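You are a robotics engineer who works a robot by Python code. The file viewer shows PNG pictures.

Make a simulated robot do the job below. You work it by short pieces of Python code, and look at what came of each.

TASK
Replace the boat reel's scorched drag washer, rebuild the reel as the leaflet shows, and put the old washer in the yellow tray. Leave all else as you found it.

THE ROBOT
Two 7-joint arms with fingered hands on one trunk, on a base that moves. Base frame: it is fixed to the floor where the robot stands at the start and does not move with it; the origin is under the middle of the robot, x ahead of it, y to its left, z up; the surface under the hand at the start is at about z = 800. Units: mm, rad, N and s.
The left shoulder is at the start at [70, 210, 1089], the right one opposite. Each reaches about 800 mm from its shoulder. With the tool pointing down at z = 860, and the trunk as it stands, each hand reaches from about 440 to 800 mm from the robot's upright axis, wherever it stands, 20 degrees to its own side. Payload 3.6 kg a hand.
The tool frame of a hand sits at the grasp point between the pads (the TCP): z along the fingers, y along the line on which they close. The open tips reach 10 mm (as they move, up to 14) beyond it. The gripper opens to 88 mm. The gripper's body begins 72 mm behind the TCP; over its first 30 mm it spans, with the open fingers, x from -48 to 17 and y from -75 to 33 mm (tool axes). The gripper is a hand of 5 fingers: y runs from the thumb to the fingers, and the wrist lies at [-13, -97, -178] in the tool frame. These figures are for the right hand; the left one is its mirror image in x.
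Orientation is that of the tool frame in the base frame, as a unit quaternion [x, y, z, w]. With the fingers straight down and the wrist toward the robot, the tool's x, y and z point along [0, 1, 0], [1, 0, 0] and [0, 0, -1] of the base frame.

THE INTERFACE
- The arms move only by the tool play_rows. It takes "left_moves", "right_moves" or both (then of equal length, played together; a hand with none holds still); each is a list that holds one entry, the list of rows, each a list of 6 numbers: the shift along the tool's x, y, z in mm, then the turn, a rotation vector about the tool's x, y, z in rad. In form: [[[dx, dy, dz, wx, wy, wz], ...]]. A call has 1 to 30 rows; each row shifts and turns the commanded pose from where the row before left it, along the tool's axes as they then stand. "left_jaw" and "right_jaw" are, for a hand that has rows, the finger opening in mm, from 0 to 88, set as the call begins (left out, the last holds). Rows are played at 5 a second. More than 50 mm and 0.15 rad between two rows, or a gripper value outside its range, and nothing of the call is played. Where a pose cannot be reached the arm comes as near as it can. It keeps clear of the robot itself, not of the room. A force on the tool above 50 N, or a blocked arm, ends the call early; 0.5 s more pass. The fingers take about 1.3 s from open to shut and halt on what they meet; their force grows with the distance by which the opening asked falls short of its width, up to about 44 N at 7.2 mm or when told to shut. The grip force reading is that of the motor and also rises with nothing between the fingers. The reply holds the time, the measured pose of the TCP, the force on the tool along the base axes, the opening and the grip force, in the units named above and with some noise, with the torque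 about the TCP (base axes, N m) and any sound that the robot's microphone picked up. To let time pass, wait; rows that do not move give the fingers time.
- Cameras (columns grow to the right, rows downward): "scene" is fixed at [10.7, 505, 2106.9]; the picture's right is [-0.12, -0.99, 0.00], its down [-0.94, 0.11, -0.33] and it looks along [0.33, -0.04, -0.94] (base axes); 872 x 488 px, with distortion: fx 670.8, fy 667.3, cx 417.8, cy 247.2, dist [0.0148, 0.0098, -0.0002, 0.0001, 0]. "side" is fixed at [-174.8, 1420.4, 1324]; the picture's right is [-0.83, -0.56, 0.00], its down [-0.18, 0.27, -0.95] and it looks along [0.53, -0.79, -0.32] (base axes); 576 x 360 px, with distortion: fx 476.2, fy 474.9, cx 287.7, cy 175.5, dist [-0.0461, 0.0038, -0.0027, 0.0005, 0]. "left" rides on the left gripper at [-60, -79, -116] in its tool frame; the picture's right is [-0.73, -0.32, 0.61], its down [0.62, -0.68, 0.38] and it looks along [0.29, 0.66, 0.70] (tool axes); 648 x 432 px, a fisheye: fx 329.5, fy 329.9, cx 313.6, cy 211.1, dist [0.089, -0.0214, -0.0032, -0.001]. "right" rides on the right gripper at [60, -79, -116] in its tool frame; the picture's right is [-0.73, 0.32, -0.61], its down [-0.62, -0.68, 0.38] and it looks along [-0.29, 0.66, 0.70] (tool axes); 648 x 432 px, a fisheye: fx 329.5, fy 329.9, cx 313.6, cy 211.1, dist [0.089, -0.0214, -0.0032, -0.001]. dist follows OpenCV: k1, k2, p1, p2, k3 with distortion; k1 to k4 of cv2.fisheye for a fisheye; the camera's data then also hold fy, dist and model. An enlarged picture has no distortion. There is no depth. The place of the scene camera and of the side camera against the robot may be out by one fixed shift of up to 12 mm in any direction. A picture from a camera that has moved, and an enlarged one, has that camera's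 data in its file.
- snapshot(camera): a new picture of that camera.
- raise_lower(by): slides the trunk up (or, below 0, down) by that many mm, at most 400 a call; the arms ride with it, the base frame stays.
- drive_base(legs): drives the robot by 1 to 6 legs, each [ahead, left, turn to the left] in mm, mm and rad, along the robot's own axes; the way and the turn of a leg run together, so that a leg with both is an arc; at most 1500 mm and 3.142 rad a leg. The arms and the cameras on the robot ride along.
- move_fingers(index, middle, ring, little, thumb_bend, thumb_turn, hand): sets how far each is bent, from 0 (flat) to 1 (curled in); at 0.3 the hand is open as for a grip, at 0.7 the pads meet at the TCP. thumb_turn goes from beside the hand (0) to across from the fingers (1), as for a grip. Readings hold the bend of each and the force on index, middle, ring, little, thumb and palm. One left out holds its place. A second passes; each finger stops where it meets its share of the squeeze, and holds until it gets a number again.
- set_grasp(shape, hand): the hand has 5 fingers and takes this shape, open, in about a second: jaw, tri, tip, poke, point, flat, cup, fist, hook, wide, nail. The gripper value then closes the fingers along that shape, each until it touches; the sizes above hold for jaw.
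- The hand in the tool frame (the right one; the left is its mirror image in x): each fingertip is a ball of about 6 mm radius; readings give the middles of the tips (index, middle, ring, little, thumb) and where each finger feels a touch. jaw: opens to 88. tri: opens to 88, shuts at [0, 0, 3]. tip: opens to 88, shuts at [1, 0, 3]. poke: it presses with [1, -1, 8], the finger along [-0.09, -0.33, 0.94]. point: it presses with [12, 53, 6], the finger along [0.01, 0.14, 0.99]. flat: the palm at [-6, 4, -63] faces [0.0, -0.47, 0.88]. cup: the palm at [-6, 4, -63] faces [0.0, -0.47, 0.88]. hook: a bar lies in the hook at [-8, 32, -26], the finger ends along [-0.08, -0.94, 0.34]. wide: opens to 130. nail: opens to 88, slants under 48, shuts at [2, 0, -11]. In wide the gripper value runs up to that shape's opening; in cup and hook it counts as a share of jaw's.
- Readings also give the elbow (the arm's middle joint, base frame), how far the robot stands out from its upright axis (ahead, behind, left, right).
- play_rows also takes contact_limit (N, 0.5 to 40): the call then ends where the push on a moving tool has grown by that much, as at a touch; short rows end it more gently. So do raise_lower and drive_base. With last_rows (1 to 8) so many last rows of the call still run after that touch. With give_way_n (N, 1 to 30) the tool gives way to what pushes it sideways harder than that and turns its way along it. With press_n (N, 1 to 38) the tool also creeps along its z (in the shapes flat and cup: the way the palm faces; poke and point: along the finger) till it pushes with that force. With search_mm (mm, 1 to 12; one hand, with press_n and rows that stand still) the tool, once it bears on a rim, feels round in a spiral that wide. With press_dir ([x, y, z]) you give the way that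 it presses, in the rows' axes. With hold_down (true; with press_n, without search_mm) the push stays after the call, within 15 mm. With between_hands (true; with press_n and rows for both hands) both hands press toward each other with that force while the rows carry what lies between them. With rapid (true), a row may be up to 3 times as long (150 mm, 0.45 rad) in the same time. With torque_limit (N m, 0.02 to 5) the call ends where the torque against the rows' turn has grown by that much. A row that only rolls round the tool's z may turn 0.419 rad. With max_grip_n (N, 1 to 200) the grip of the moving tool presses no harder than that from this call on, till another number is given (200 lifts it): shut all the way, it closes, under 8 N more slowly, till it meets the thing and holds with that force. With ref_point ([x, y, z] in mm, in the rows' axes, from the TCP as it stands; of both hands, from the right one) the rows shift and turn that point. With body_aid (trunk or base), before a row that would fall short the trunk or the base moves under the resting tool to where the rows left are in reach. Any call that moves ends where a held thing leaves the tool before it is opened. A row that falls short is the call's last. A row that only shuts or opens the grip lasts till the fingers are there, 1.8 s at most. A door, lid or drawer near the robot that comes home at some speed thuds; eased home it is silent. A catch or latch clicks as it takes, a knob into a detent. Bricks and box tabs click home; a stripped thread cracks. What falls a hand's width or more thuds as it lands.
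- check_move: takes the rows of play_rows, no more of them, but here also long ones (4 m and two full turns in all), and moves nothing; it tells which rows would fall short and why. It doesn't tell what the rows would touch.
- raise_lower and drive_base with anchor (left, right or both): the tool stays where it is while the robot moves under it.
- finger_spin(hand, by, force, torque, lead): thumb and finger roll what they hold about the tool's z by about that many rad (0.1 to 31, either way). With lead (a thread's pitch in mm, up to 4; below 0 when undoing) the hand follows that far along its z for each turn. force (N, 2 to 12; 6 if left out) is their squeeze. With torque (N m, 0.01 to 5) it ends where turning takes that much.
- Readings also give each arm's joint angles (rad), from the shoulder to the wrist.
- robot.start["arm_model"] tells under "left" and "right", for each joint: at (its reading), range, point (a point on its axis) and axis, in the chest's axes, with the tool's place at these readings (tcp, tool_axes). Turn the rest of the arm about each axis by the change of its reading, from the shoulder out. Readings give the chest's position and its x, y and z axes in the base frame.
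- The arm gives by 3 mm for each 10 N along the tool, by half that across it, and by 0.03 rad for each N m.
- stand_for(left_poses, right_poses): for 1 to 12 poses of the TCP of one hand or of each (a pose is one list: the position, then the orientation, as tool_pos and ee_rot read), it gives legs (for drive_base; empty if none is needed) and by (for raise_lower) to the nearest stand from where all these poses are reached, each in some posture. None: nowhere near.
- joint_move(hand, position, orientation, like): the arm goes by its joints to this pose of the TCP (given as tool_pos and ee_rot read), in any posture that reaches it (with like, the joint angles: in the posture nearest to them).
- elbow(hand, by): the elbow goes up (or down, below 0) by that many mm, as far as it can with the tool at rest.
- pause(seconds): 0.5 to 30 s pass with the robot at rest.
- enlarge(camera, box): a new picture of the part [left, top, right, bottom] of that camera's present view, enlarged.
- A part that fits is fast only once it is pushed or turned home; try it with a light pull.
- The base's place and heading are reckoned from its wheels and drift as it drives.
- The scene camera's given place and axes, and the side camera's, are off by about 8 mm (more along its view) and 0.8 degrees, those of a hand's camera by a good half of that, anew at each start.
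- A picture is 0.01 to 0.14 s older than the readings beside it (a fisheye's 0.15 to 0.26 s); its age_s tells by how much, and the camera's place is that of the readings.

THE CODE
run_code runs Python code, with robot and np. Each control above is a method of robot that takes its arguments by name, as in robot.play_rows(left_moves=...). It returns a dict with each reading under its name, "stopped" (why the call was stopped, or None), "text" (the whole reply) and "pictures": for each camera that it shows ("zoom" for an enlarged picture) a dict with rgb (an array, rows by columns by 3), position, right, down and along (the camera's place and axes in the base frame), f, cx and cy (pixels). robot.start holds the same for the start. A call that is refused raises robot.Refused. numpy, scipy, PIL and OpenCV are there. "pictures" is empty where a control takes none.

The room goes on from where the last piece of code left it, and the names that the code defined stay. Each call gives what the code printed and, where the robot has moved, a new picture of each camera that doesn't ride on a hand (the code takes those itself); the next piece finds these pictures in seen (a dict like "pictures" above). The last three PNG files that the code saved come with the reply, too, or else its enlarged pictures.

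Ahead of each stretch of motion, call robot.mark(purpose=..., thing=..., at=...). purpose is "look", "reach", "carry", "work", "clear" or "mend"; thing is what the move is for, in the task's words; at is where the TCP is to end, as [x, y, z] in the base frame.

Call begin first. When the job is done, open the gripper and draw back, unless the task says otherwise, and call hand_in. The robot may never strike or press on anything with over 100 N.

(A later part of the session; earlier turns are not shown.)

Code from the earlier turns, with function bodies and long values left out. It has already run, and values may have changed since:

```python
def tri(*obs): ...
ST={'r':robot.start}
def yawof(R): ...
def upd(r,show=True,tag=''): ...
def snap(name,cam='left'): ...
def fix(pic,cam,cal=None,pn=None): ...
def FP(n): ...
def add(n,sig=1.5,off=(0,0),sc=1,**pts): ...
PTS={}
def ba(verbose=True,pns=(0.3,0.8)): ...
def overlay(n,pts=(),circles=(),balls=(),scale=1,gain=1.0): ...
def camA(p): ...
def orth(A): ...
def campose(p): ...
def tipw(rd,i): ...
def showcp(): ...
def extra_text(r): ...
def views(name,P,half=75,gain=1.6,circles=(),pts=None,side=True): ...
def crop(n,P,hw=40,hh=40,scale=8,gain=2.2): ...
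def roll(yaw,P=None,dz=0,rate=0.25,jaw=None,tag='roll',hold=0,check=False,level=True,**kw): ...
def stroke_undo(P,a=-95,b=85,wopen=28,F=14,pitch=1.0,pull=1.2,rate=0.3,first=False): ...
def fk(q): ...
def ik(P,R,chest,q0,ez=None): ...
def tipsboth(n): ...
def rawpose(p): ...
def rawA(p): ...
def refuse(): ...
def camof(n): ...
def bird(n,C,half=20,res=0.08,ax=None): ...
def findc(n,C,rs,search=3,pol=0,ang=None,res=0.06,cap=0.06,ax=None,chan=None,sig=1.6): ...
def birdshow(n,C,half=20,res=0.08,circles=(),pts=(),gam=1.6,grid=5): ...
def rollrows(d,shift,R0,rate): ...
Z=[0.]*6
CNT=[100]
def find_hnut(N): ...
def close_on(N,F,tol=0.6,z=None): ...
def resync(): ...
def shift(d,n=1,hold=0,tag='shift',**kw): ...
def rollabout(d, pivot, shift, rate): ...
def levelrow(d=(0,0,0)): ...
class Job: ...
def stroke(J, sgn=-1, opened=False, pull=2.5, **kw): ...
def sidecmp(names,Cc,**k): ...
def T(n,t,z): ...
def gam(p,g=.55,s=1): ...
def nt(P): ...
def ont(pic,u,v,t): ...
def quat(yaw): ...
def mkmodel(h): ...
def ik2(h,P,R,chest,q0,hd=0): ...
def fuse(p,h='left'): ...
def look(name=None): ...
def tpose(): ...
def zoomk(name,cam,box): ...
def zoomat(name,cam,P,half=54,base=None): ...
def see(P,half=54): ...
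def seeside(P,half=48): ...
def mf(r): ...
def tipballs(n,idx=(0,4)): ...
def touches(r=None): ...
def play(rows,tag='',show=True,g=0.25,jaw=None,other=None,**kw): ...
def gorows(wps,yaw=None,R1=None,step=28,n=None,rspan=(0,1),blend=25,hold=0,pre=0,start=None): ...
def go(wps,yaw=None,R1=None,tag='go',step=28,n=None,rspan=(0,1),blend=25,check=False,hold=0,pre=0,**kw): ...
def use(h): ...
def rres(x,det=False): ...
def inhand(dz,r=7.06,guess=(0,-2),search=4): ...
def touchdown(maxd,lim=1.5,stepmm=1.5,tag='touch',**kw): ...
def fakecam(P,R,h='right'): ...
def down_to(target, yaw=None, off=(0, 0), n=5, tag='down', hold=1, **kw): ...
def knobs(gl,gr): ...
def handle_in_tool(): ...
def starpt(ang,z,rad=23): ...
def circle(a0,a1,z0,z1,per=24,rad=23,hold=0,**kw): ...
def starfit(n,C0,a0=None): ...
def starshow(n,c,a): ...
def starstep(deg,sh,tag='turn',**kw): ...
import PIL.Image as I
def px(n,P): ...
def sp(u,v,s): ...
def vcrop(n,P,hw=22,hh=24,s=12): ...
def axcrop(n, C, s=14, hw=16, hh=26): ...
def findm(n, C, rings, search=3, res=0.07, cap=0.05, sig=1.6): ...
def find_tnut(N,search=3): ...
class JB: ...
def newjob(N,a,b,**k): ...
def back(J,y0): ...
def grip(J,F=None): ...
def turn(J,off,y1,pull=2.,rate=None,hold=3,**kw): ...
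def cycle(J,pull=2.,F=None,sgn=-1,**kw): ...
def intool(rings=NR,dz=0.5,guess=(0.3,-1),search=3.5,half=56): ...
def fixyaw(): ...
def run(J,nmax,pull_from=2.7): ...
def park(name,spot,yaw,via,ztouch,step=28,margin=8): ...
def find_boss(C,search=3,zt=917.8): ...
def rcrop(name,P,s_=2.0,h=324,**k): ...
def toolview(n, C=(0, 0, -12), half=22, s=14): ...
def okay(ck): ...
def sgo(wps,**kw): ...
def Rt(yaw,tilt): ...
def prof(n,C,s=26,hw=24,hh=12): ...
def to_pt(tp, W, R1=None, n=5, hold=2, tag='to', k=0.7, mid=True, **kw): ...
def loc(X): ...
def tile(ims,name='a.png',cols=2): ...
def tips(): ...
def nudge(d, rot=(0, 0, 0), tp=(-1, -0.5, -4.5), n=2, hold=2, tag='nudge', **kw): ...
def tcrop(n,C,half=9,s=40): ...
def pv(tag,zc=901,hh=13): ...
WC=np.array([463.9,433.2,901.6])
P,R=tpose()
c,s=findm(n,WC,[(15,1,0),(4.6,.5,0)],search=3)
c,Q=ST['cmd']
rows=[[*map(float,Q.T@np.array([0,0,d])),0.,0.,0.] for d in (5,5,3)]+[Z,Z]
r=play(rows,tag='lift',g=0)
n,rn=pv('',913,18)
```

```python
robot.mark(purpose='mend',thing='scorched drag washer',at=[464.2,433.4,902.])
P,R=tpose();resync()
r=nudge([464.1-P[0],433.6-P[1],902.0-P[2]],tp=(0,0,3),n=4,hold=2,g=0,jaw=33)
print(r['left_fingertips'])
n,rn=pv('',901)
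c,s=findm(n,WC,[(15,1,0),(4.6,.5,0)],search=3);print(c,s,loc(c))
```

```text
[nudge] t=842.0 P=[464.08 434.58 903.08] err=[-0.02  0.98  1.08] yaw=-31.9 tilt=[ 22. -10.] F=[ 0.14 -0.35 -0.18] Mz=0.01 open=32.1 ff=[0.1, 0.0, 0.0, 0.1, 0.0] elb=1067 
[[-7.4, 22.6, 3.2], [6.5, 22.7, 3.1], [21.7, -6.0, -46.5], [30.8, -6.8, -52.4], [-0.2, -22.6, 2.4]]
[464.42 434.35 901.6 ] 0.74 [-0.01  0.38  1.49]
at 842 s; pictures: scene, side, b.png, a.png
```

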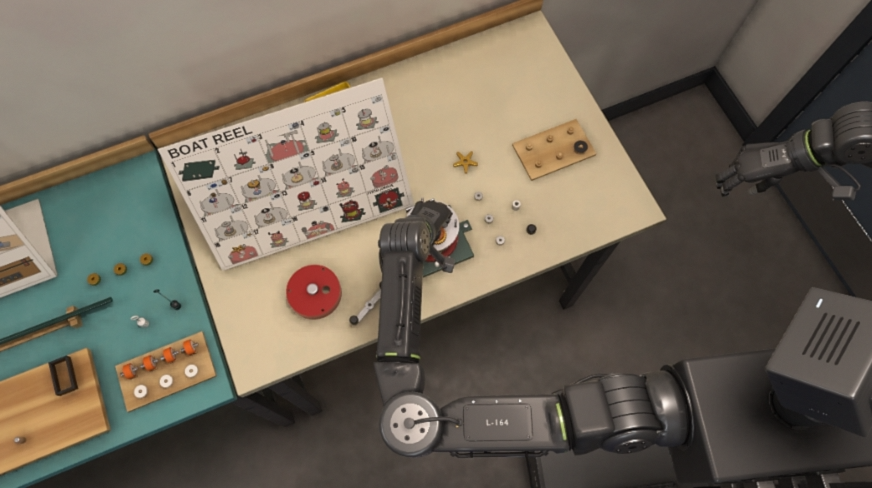

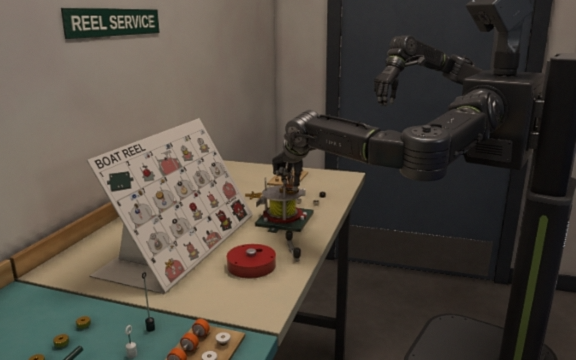

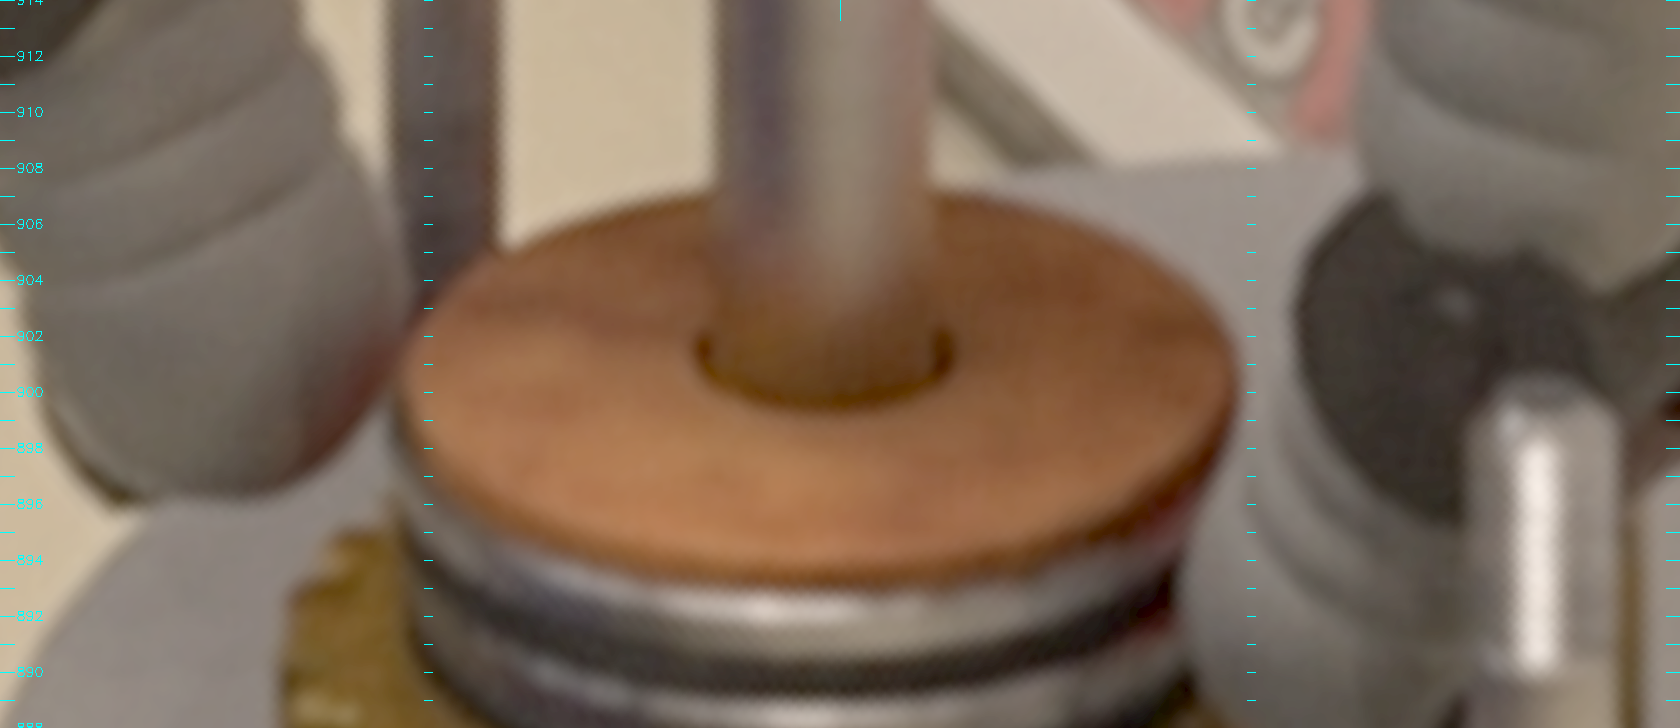

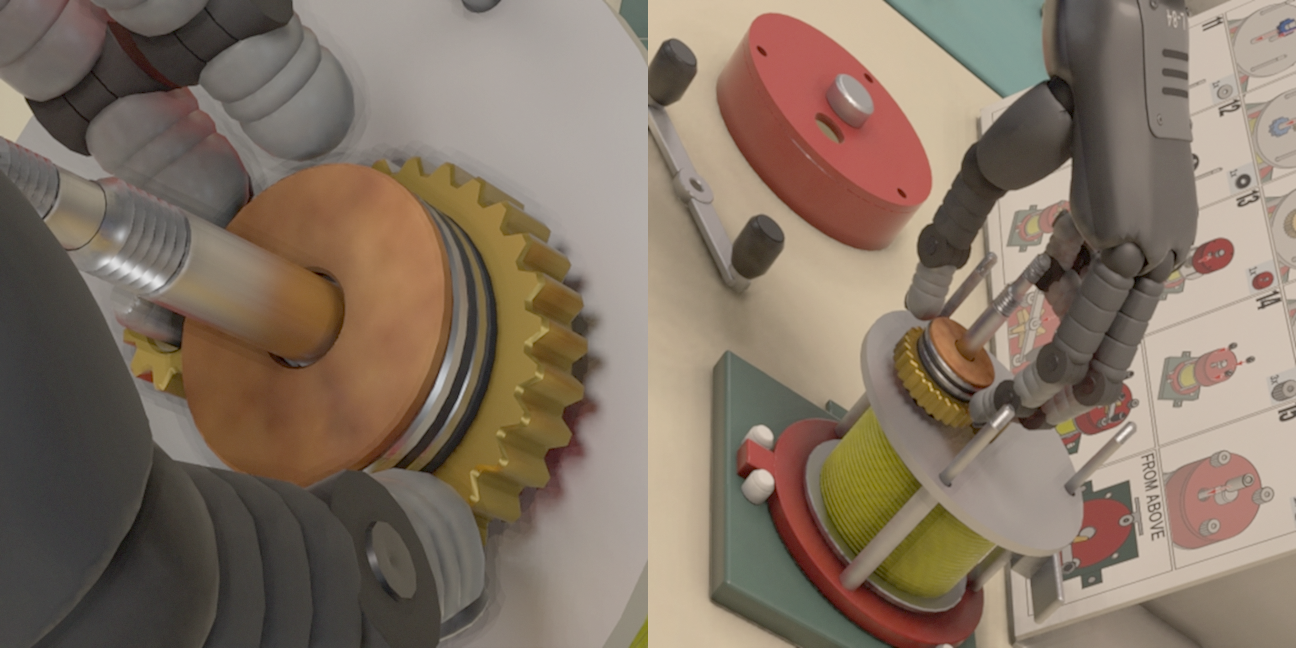

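```python
r=nudge([0,0,-1.0],n=1,hold=1,g=0)
robot.mark(purpose='work',thing='scorched drag washer',at=[464.2,434.,915.])
c,Q=ST['cmd']
rows=[[*map(float,Q.T@np.array([0,0,d])),0.,0.,0.] for d in (0.3,6,6,2)]+[Z,Z]
r=play(rows,jaw=20,max_grip_n=8,tag='snatch',g=0)
print(r['left_fingertips'],touches(r),r['left_grip_force'],r['left_contact_force'])
n,rn=pv('',911,18)
```

```text
[nudge] t=842.5 P=[464.85 433.75 902.1 ] err=[0.75 0.15 1.1 ] yaw=-31.8 tilt=[ 22. -10.] F=[0.1 0.5 0. ] Mz=0.0 open=32.1 ff=[0.1, 0.1, 0.0, 0.0, 0.1] elb=1069 
[snatch] t=844.8 P=[465.   434.37 914.88] err=[ 0.9   0.77 -0.42] yaw=-31.9 tilt=[ 23. -11.] F=[-0.23  0.14  0.18] Mz=-0.01 open=19.2 ff=[0.0, 0.0, 0.0, 0.0, 0.0] elb=1071 
[[-6.1, 14.3, 2.9], [7.5, 15.1, 3.4], [20.6, -4.7, -50.2], [31.2, -5.3, -55.0], [-0.2, -14.6, 1.7]] [None, None, None, None, None] 1.2 [0.9, 0.1, -0.1]
at 845 s; pictures: scene, side, b.png, a.png
```

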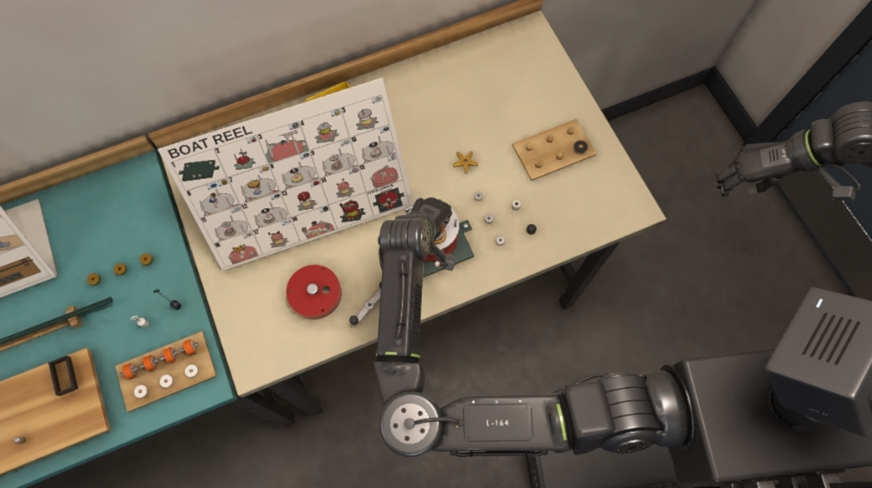

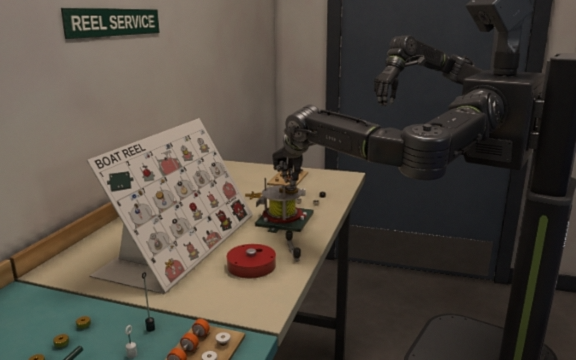

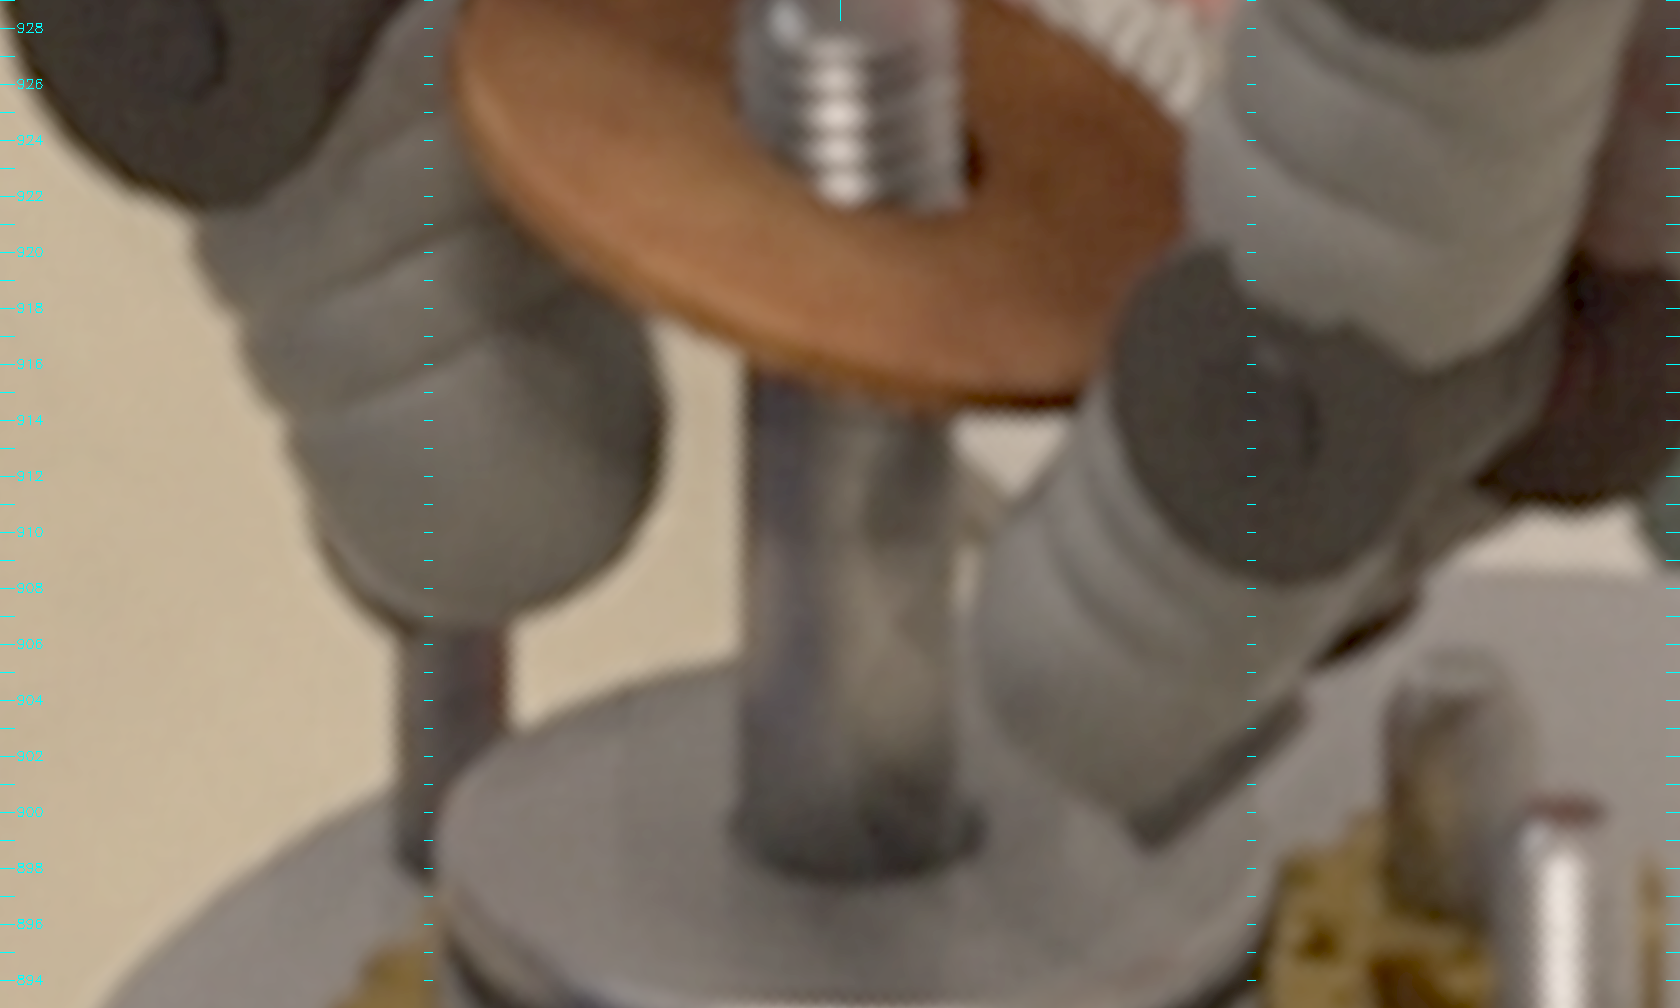

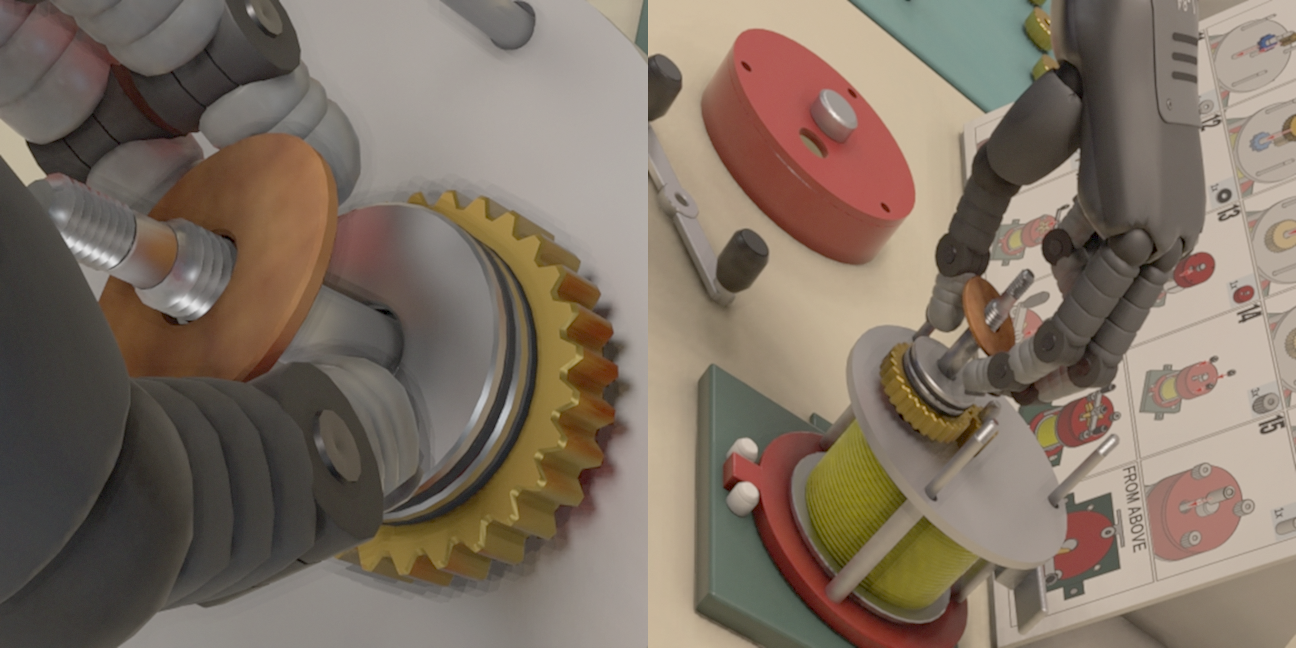

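```python
robot.mark(purpose='carry',thing='scorched drag washer',at=[465.,434.4,926.])
c,Q=ST['cmd']
rows=[[*map(float,Q.T@np.array([0,0,d])),0.,0.,0.] for d in (2,3,3,2)]+[Z,Z]
r=play(rows,tag='lift',g=0)
print(r['left_fingertips'],touches(r),r['left_grip_force'],r['left_contact_force'])
n,rn=pv('',930,18)
```

```text
[lift] t=846.6 P=[465.5  434.27 924.79] err=[ 1.4   0.67 -0.51] yaw=-31.9 tilt=[ 23. -10.] F=[-0.19 -0.09  0.04] Mz=-0.02 open=18.4 ff=[0.0, 0.1, 0.0, 0.1, 0.1] elb=1073 
[[-6.1, 14.3, 2.9], [7.1, 14.2, 3.2], [21.4, -4.9, -49.2], [31.0, -5.5, -53.9], [0.4, -12.4, 2.5]] [None, None, None, None, None] 1.9 [0.6, 0.3, -0.4]
at 847 s; pictures: scene, side, b.png, a.png
```

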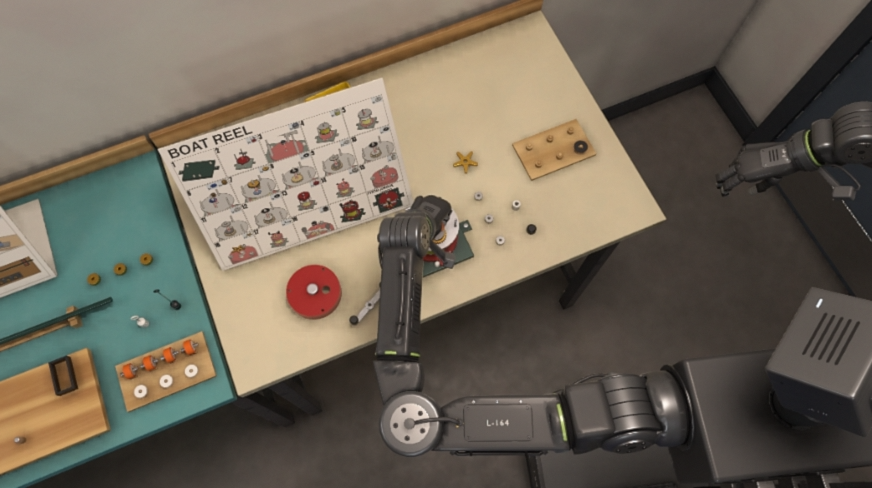

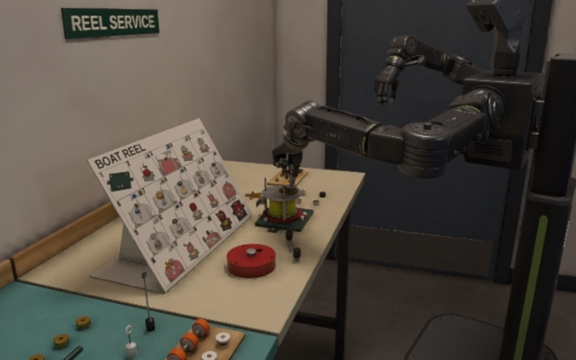

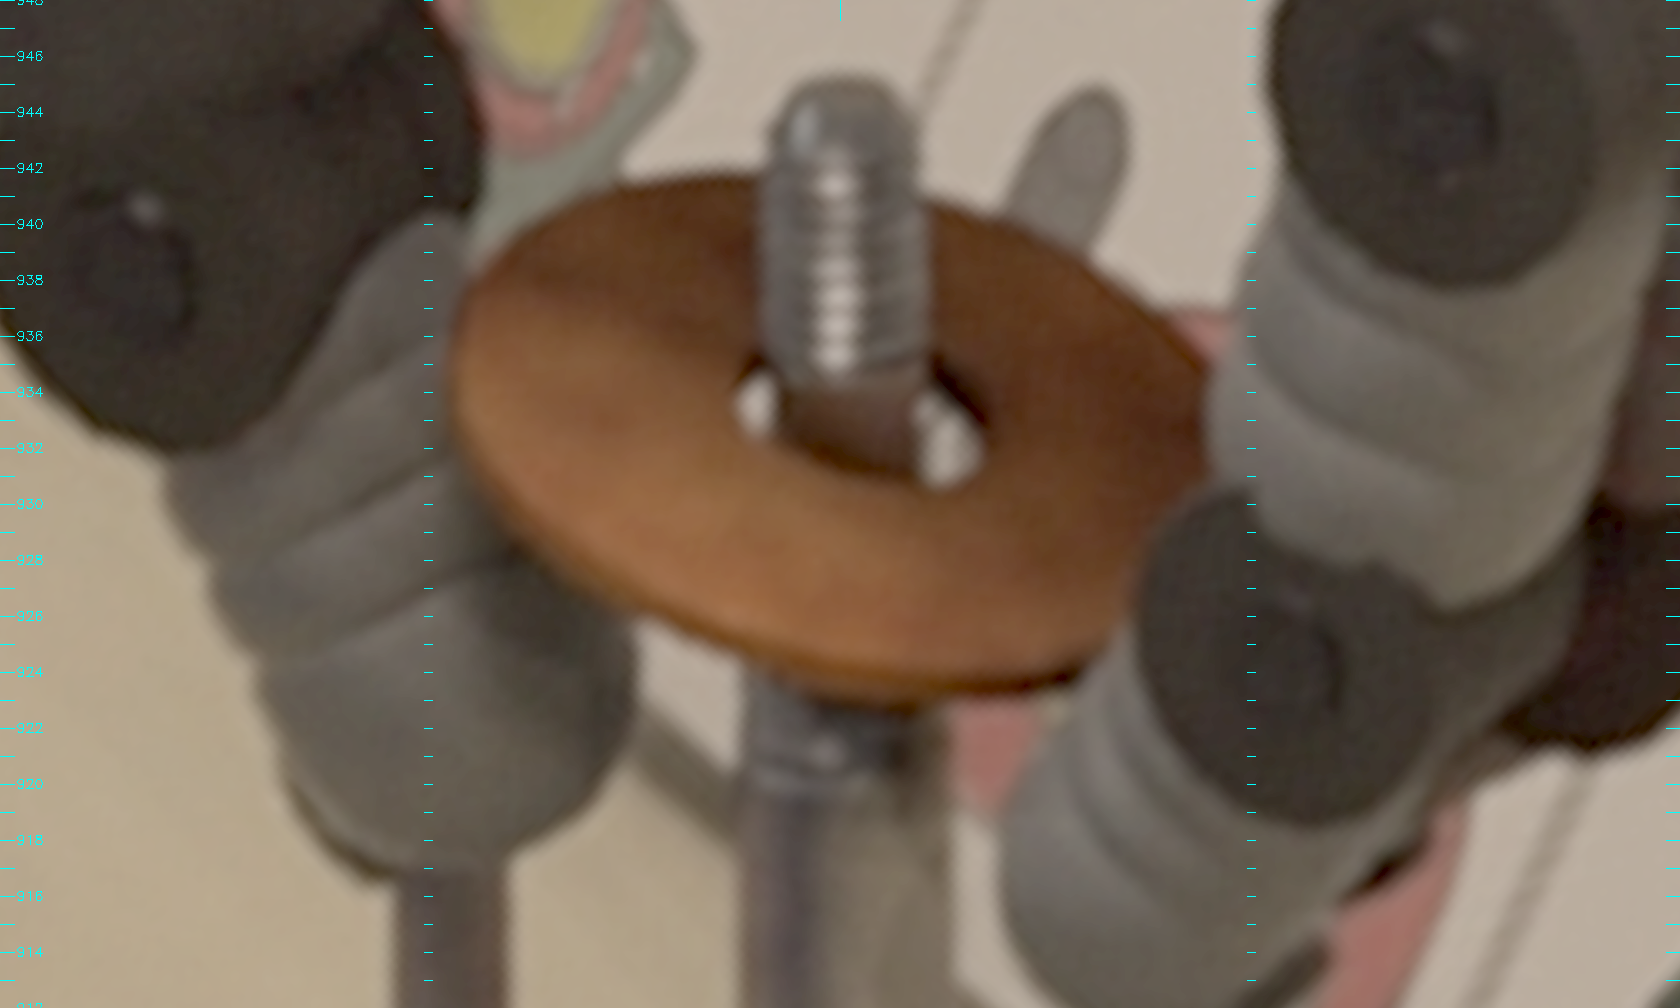

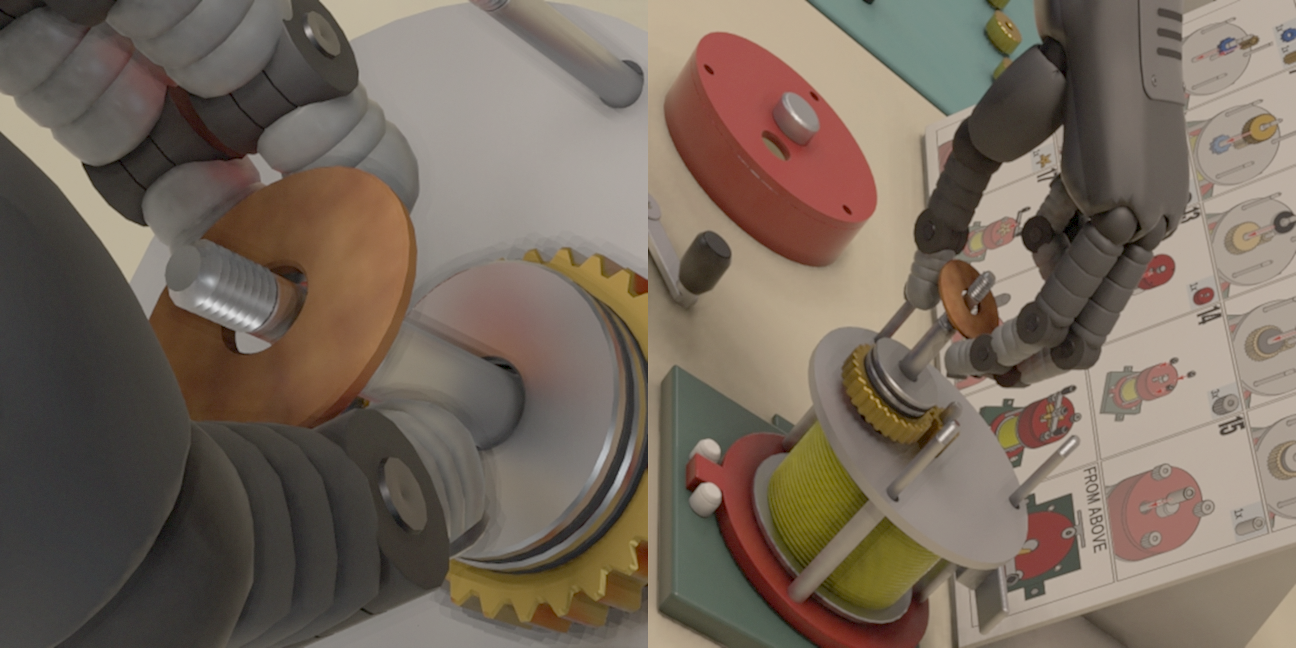

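```python
for k in ('pg3','pg4','pg5'):
    for y in (-32,-15,0,15):
        print(k,y,go([[465,434,962],[540,320,945],[PTS[k][0],PTS[k][1],870],[PTS[k][0],PTS[k][1],815]],yaw=y,check=True)[:110])
```

```text
pg3 -32 every row is in reach
pg3 -15 every row is in reach
pg3 0 every row is in reach
pg3 15 every row is in reach
pg4 -32 every row is in reach
pg4 -15 every row is in reach
pg4 0 every row is in reach
pg4 15 every row is in reach
pg5 -32 every row is in reach
pg5 -15 every row is in reach
pg5 0 every row is in reach
pg5 15 every row is in reach
at 847 s; pictures: scene, side
```

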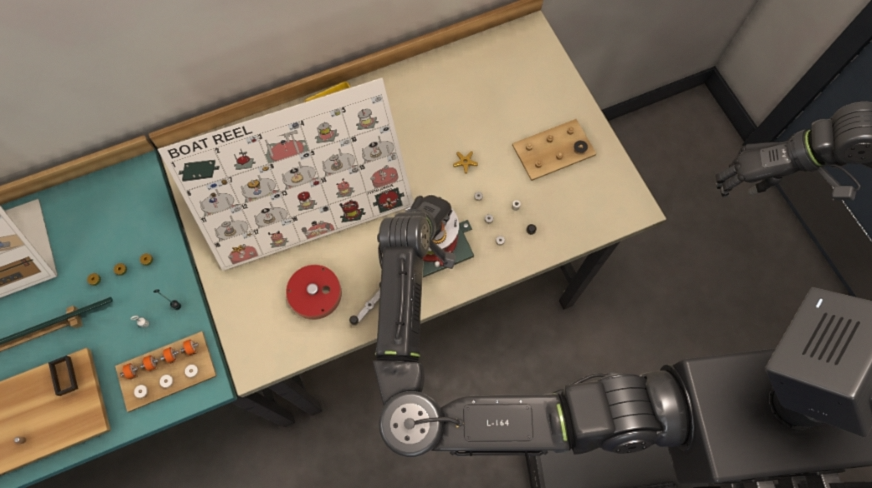

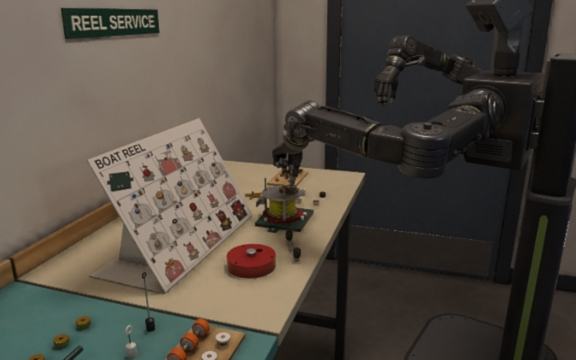

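```python
robot.mark(purpose='carry',thing='scorched drag washer',at=[626.,193.,822.])
c,Q=ST['cmd']
rows=[[*map(float,Q.T@np.array([0,0,d])),0.,0.,0.] for d in (3,5,6,7,8,7,4)]
r=play(rows,tag='lift',g=0)
n,rn=pv('',970,18)
print(r['stopped'])
```

```text
[lift] t=848.7 P=[465.18 433.45 965.53] err=[ 1.08 -0.15  0.23] yaw=-31.9 tilt=[ 23. -10.] F=[-1.1  0.1 -0.7] Mz=0.0 open=19.1 ff=[0.0, 0.1, 0.0, 0.1, 0.1] elb=1089 
None
at 849 s; pictures: scene, side, b.png, a.png
```

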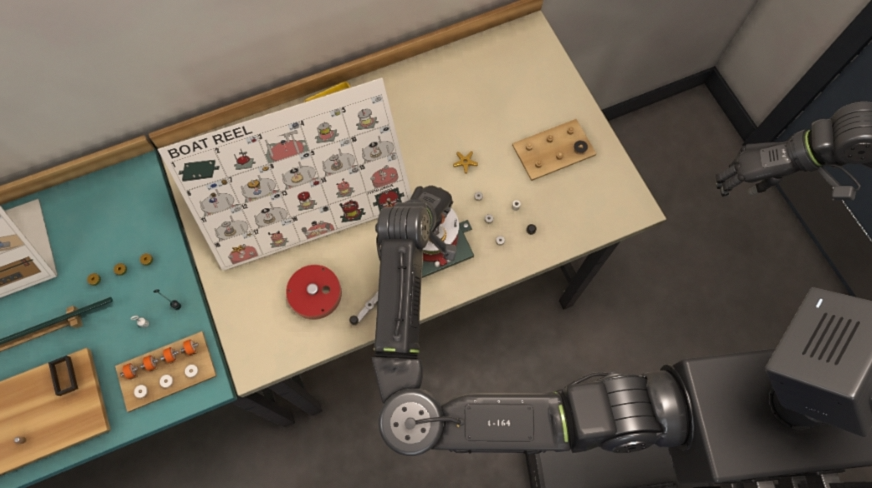

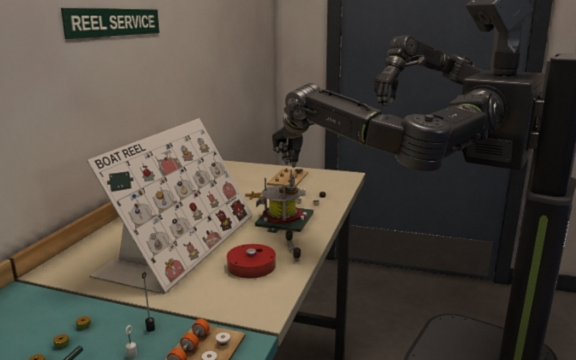

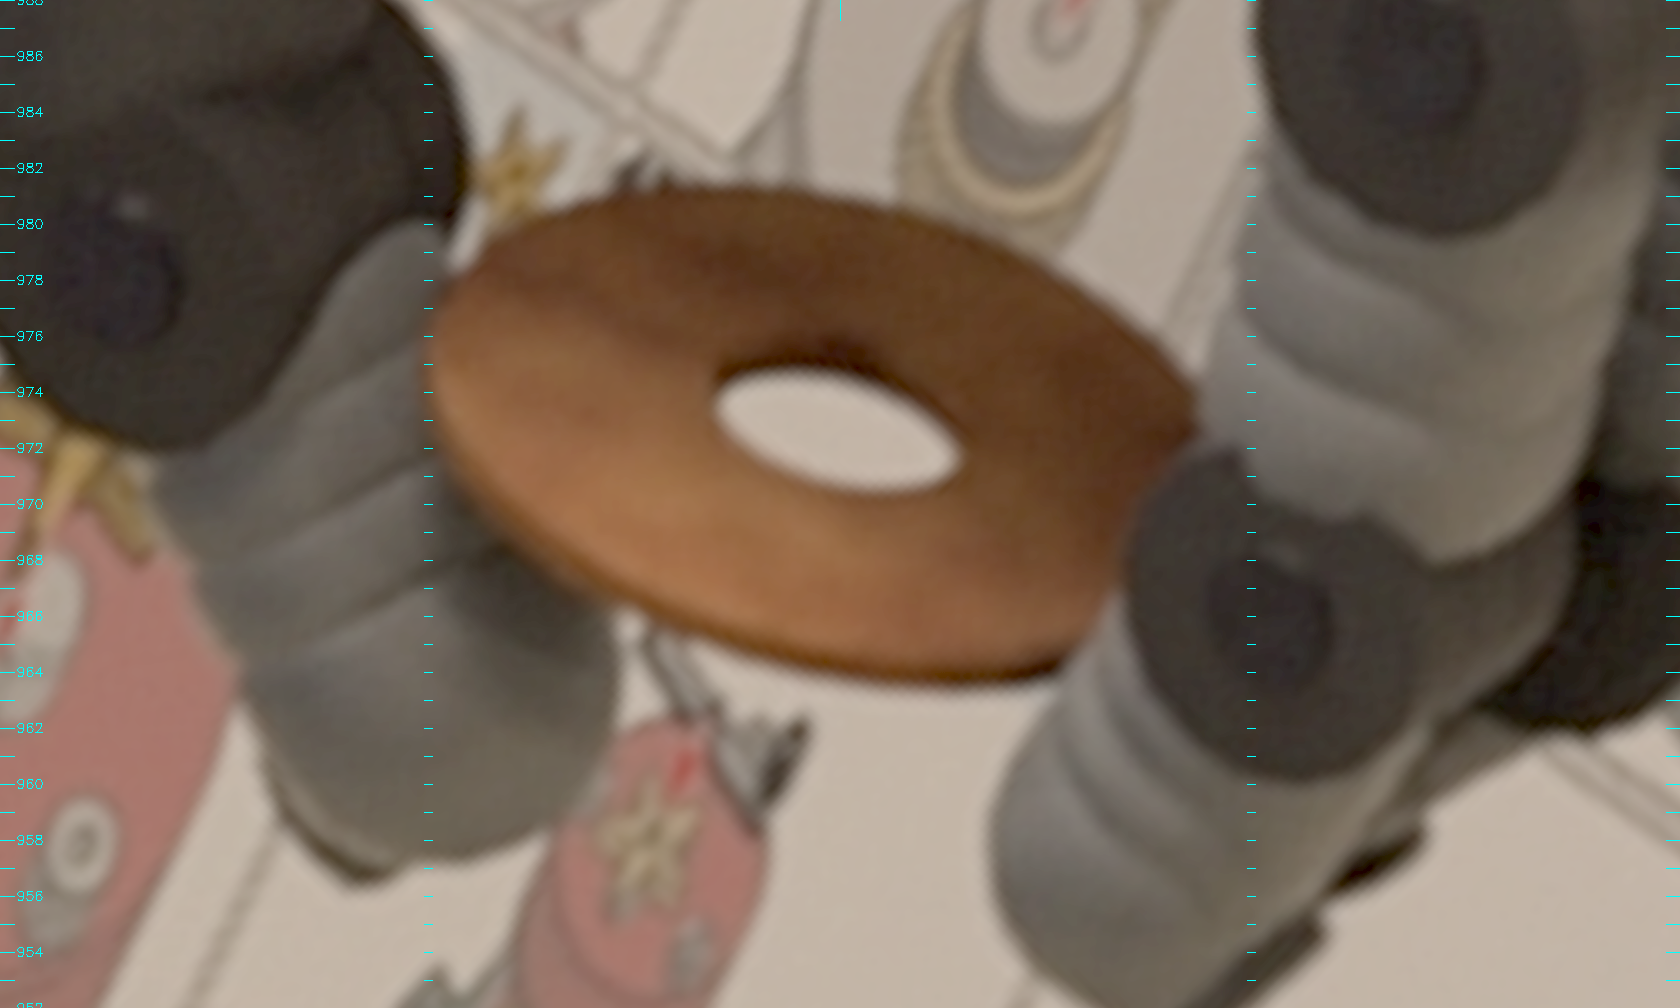

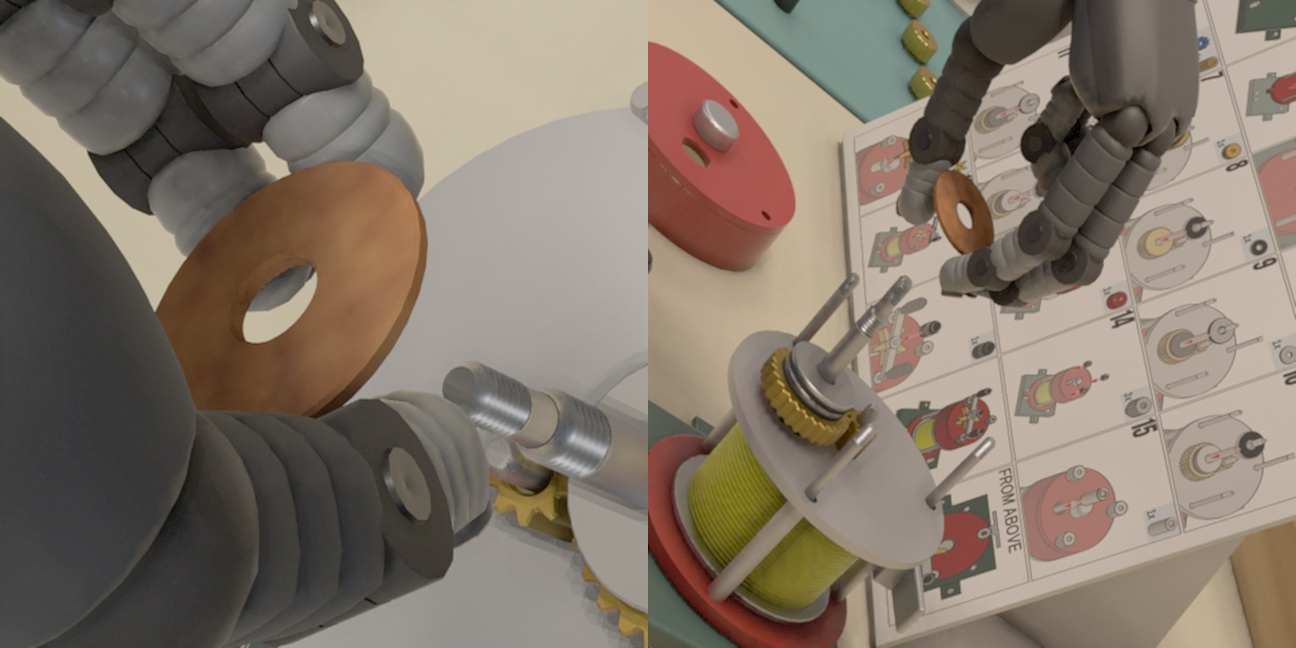

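```python
Wp,e=tri((FP(n),277,298),(FP(rn),316,213));print(Wp,e,loc(Wp))
pg=PTS['pg3'];c,Q=ST['cmd']
r=sgo([[500,380,962],[590,250,900],[pg[0],pg[1],856]],R1=Q,step=20,tag='carry',hold=2,blend=30)
n=see([pg[0],pg[1],835],half=80)
CNT[0]+=1;rn='R%d'%CNT[0];zoomat(rn,'right',[pg[0],pg[1],840],half=54)
I.fromarray(prof(rn,[pg[0],pg[1],838],s=16,hw=40,hh=36)).save('b.png')
tile([gam(FP(n)),gam(FP(rn))],'a.png',cols=2)
```

```text
[464.28 433.78 973.95] [1.4, 1.4] [-0.17 -0.73 -8.45]
[carry] t=850.8 P=[504.2  375.77 957.99] err=[-121.72  182.57  101.99] yaw=-31.9 tilt=[19. -8.] F=[0.5 1.4 0. ] Mz=-0.01 open=19.2 ff=[0.0, 0.0, 0.0, 0.0, 0.0] elb=1179 ['heard: thud', 'stopped in row 9 (left hand): the held thing left the tool; the commanded pose is now the measured one']
at 851 s; pictures: scene, side, b.png, a.png
```

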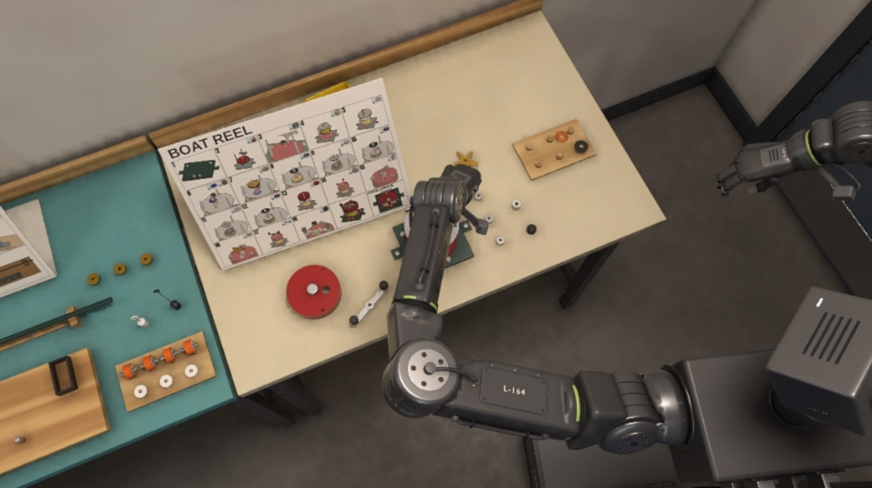

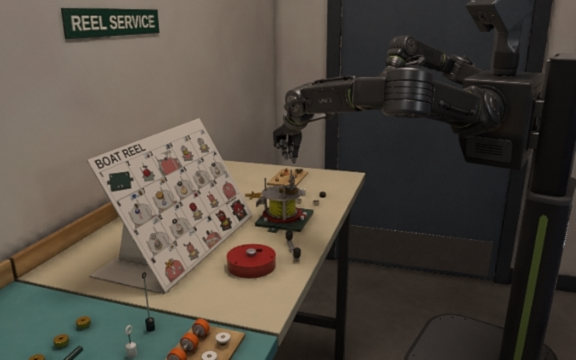

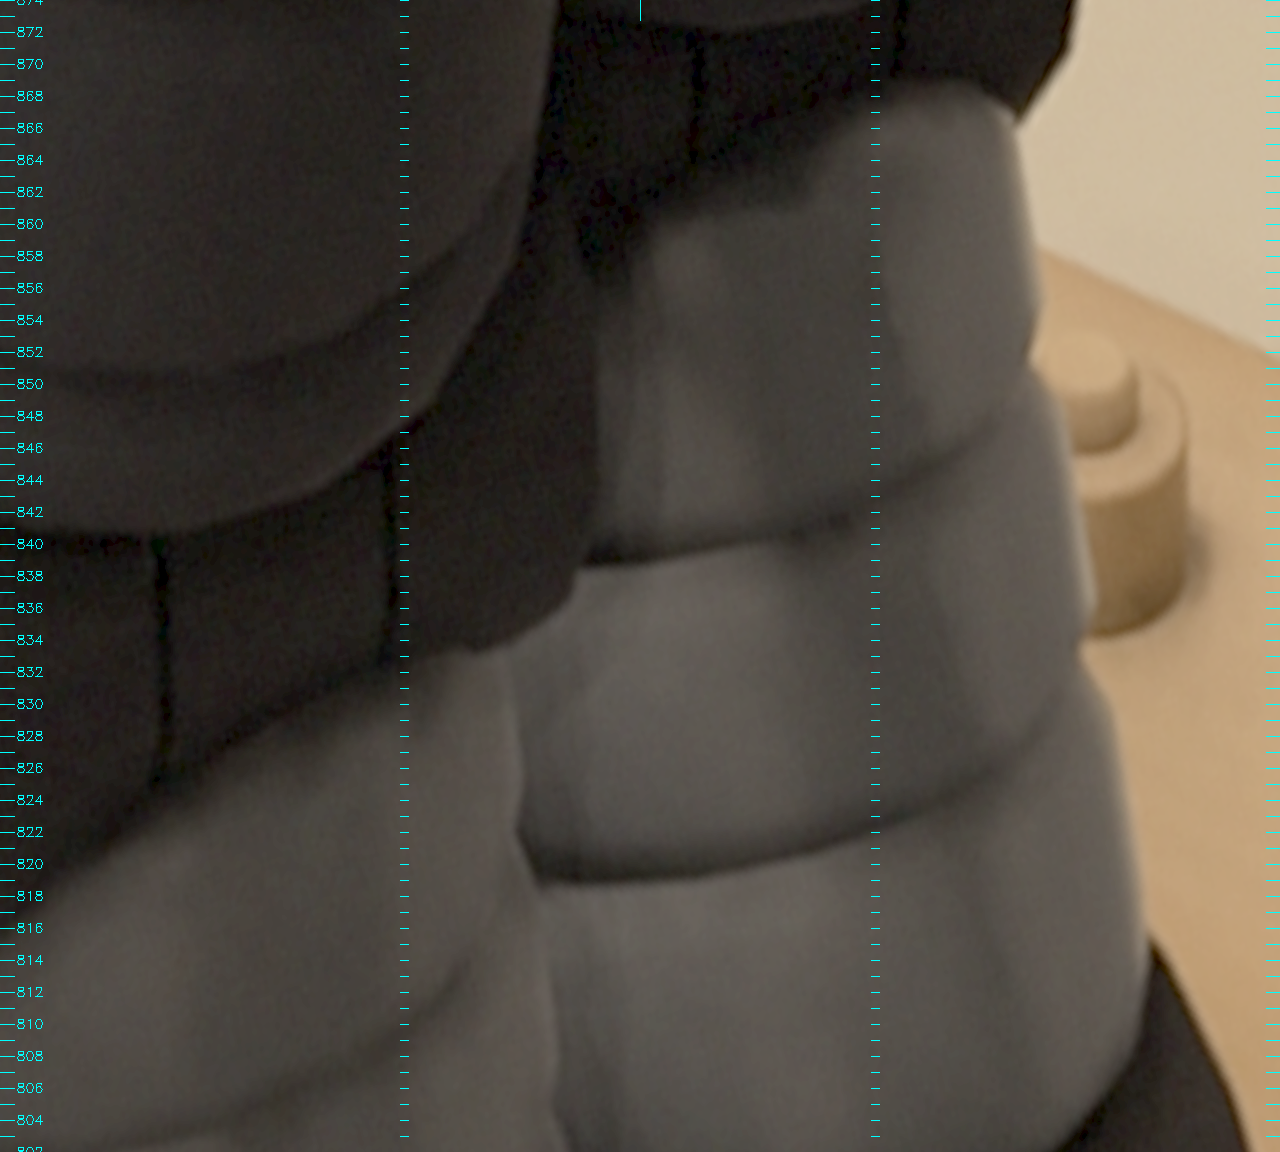

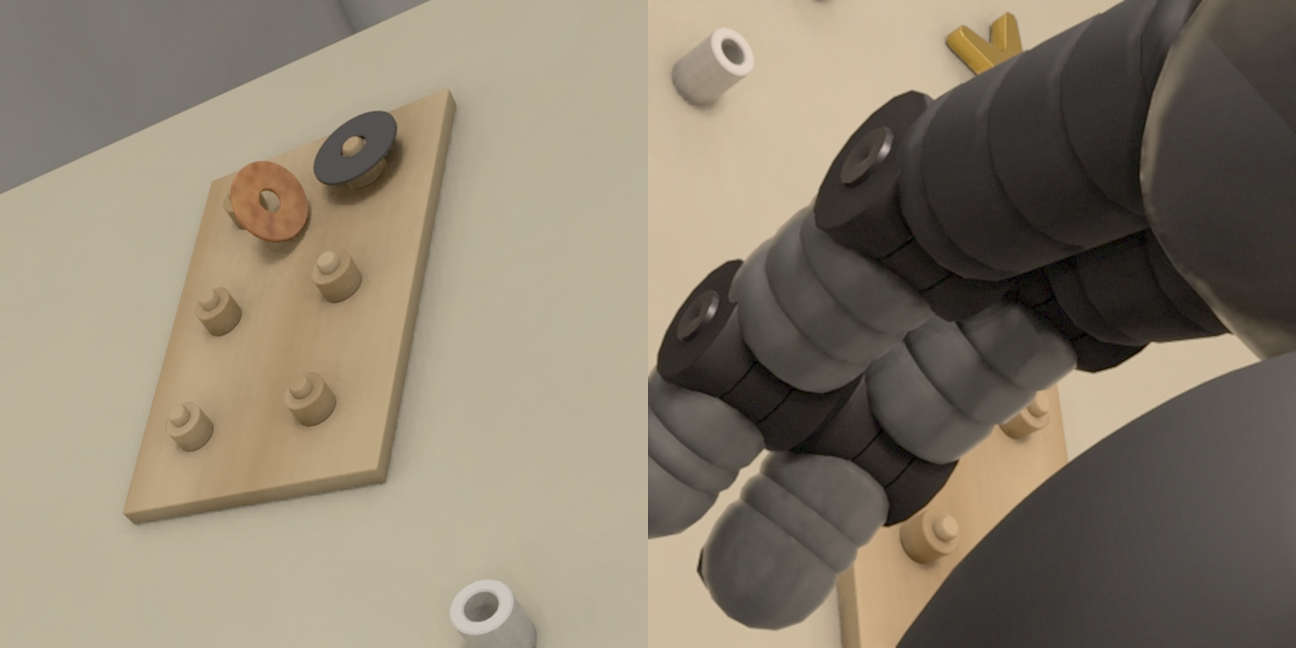

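```python
upd(robot.pause(seconds=1.0),show=False)
n=see([660,150,815],half=80)
zoomat('Sb1','scene',[650,130,815],half=110)
tile([gam(FP(n)),gam(FP('Sb1'))],'a.png',cols=2)
```

```text
at 852 s; pictures: scene, side, a.png
```

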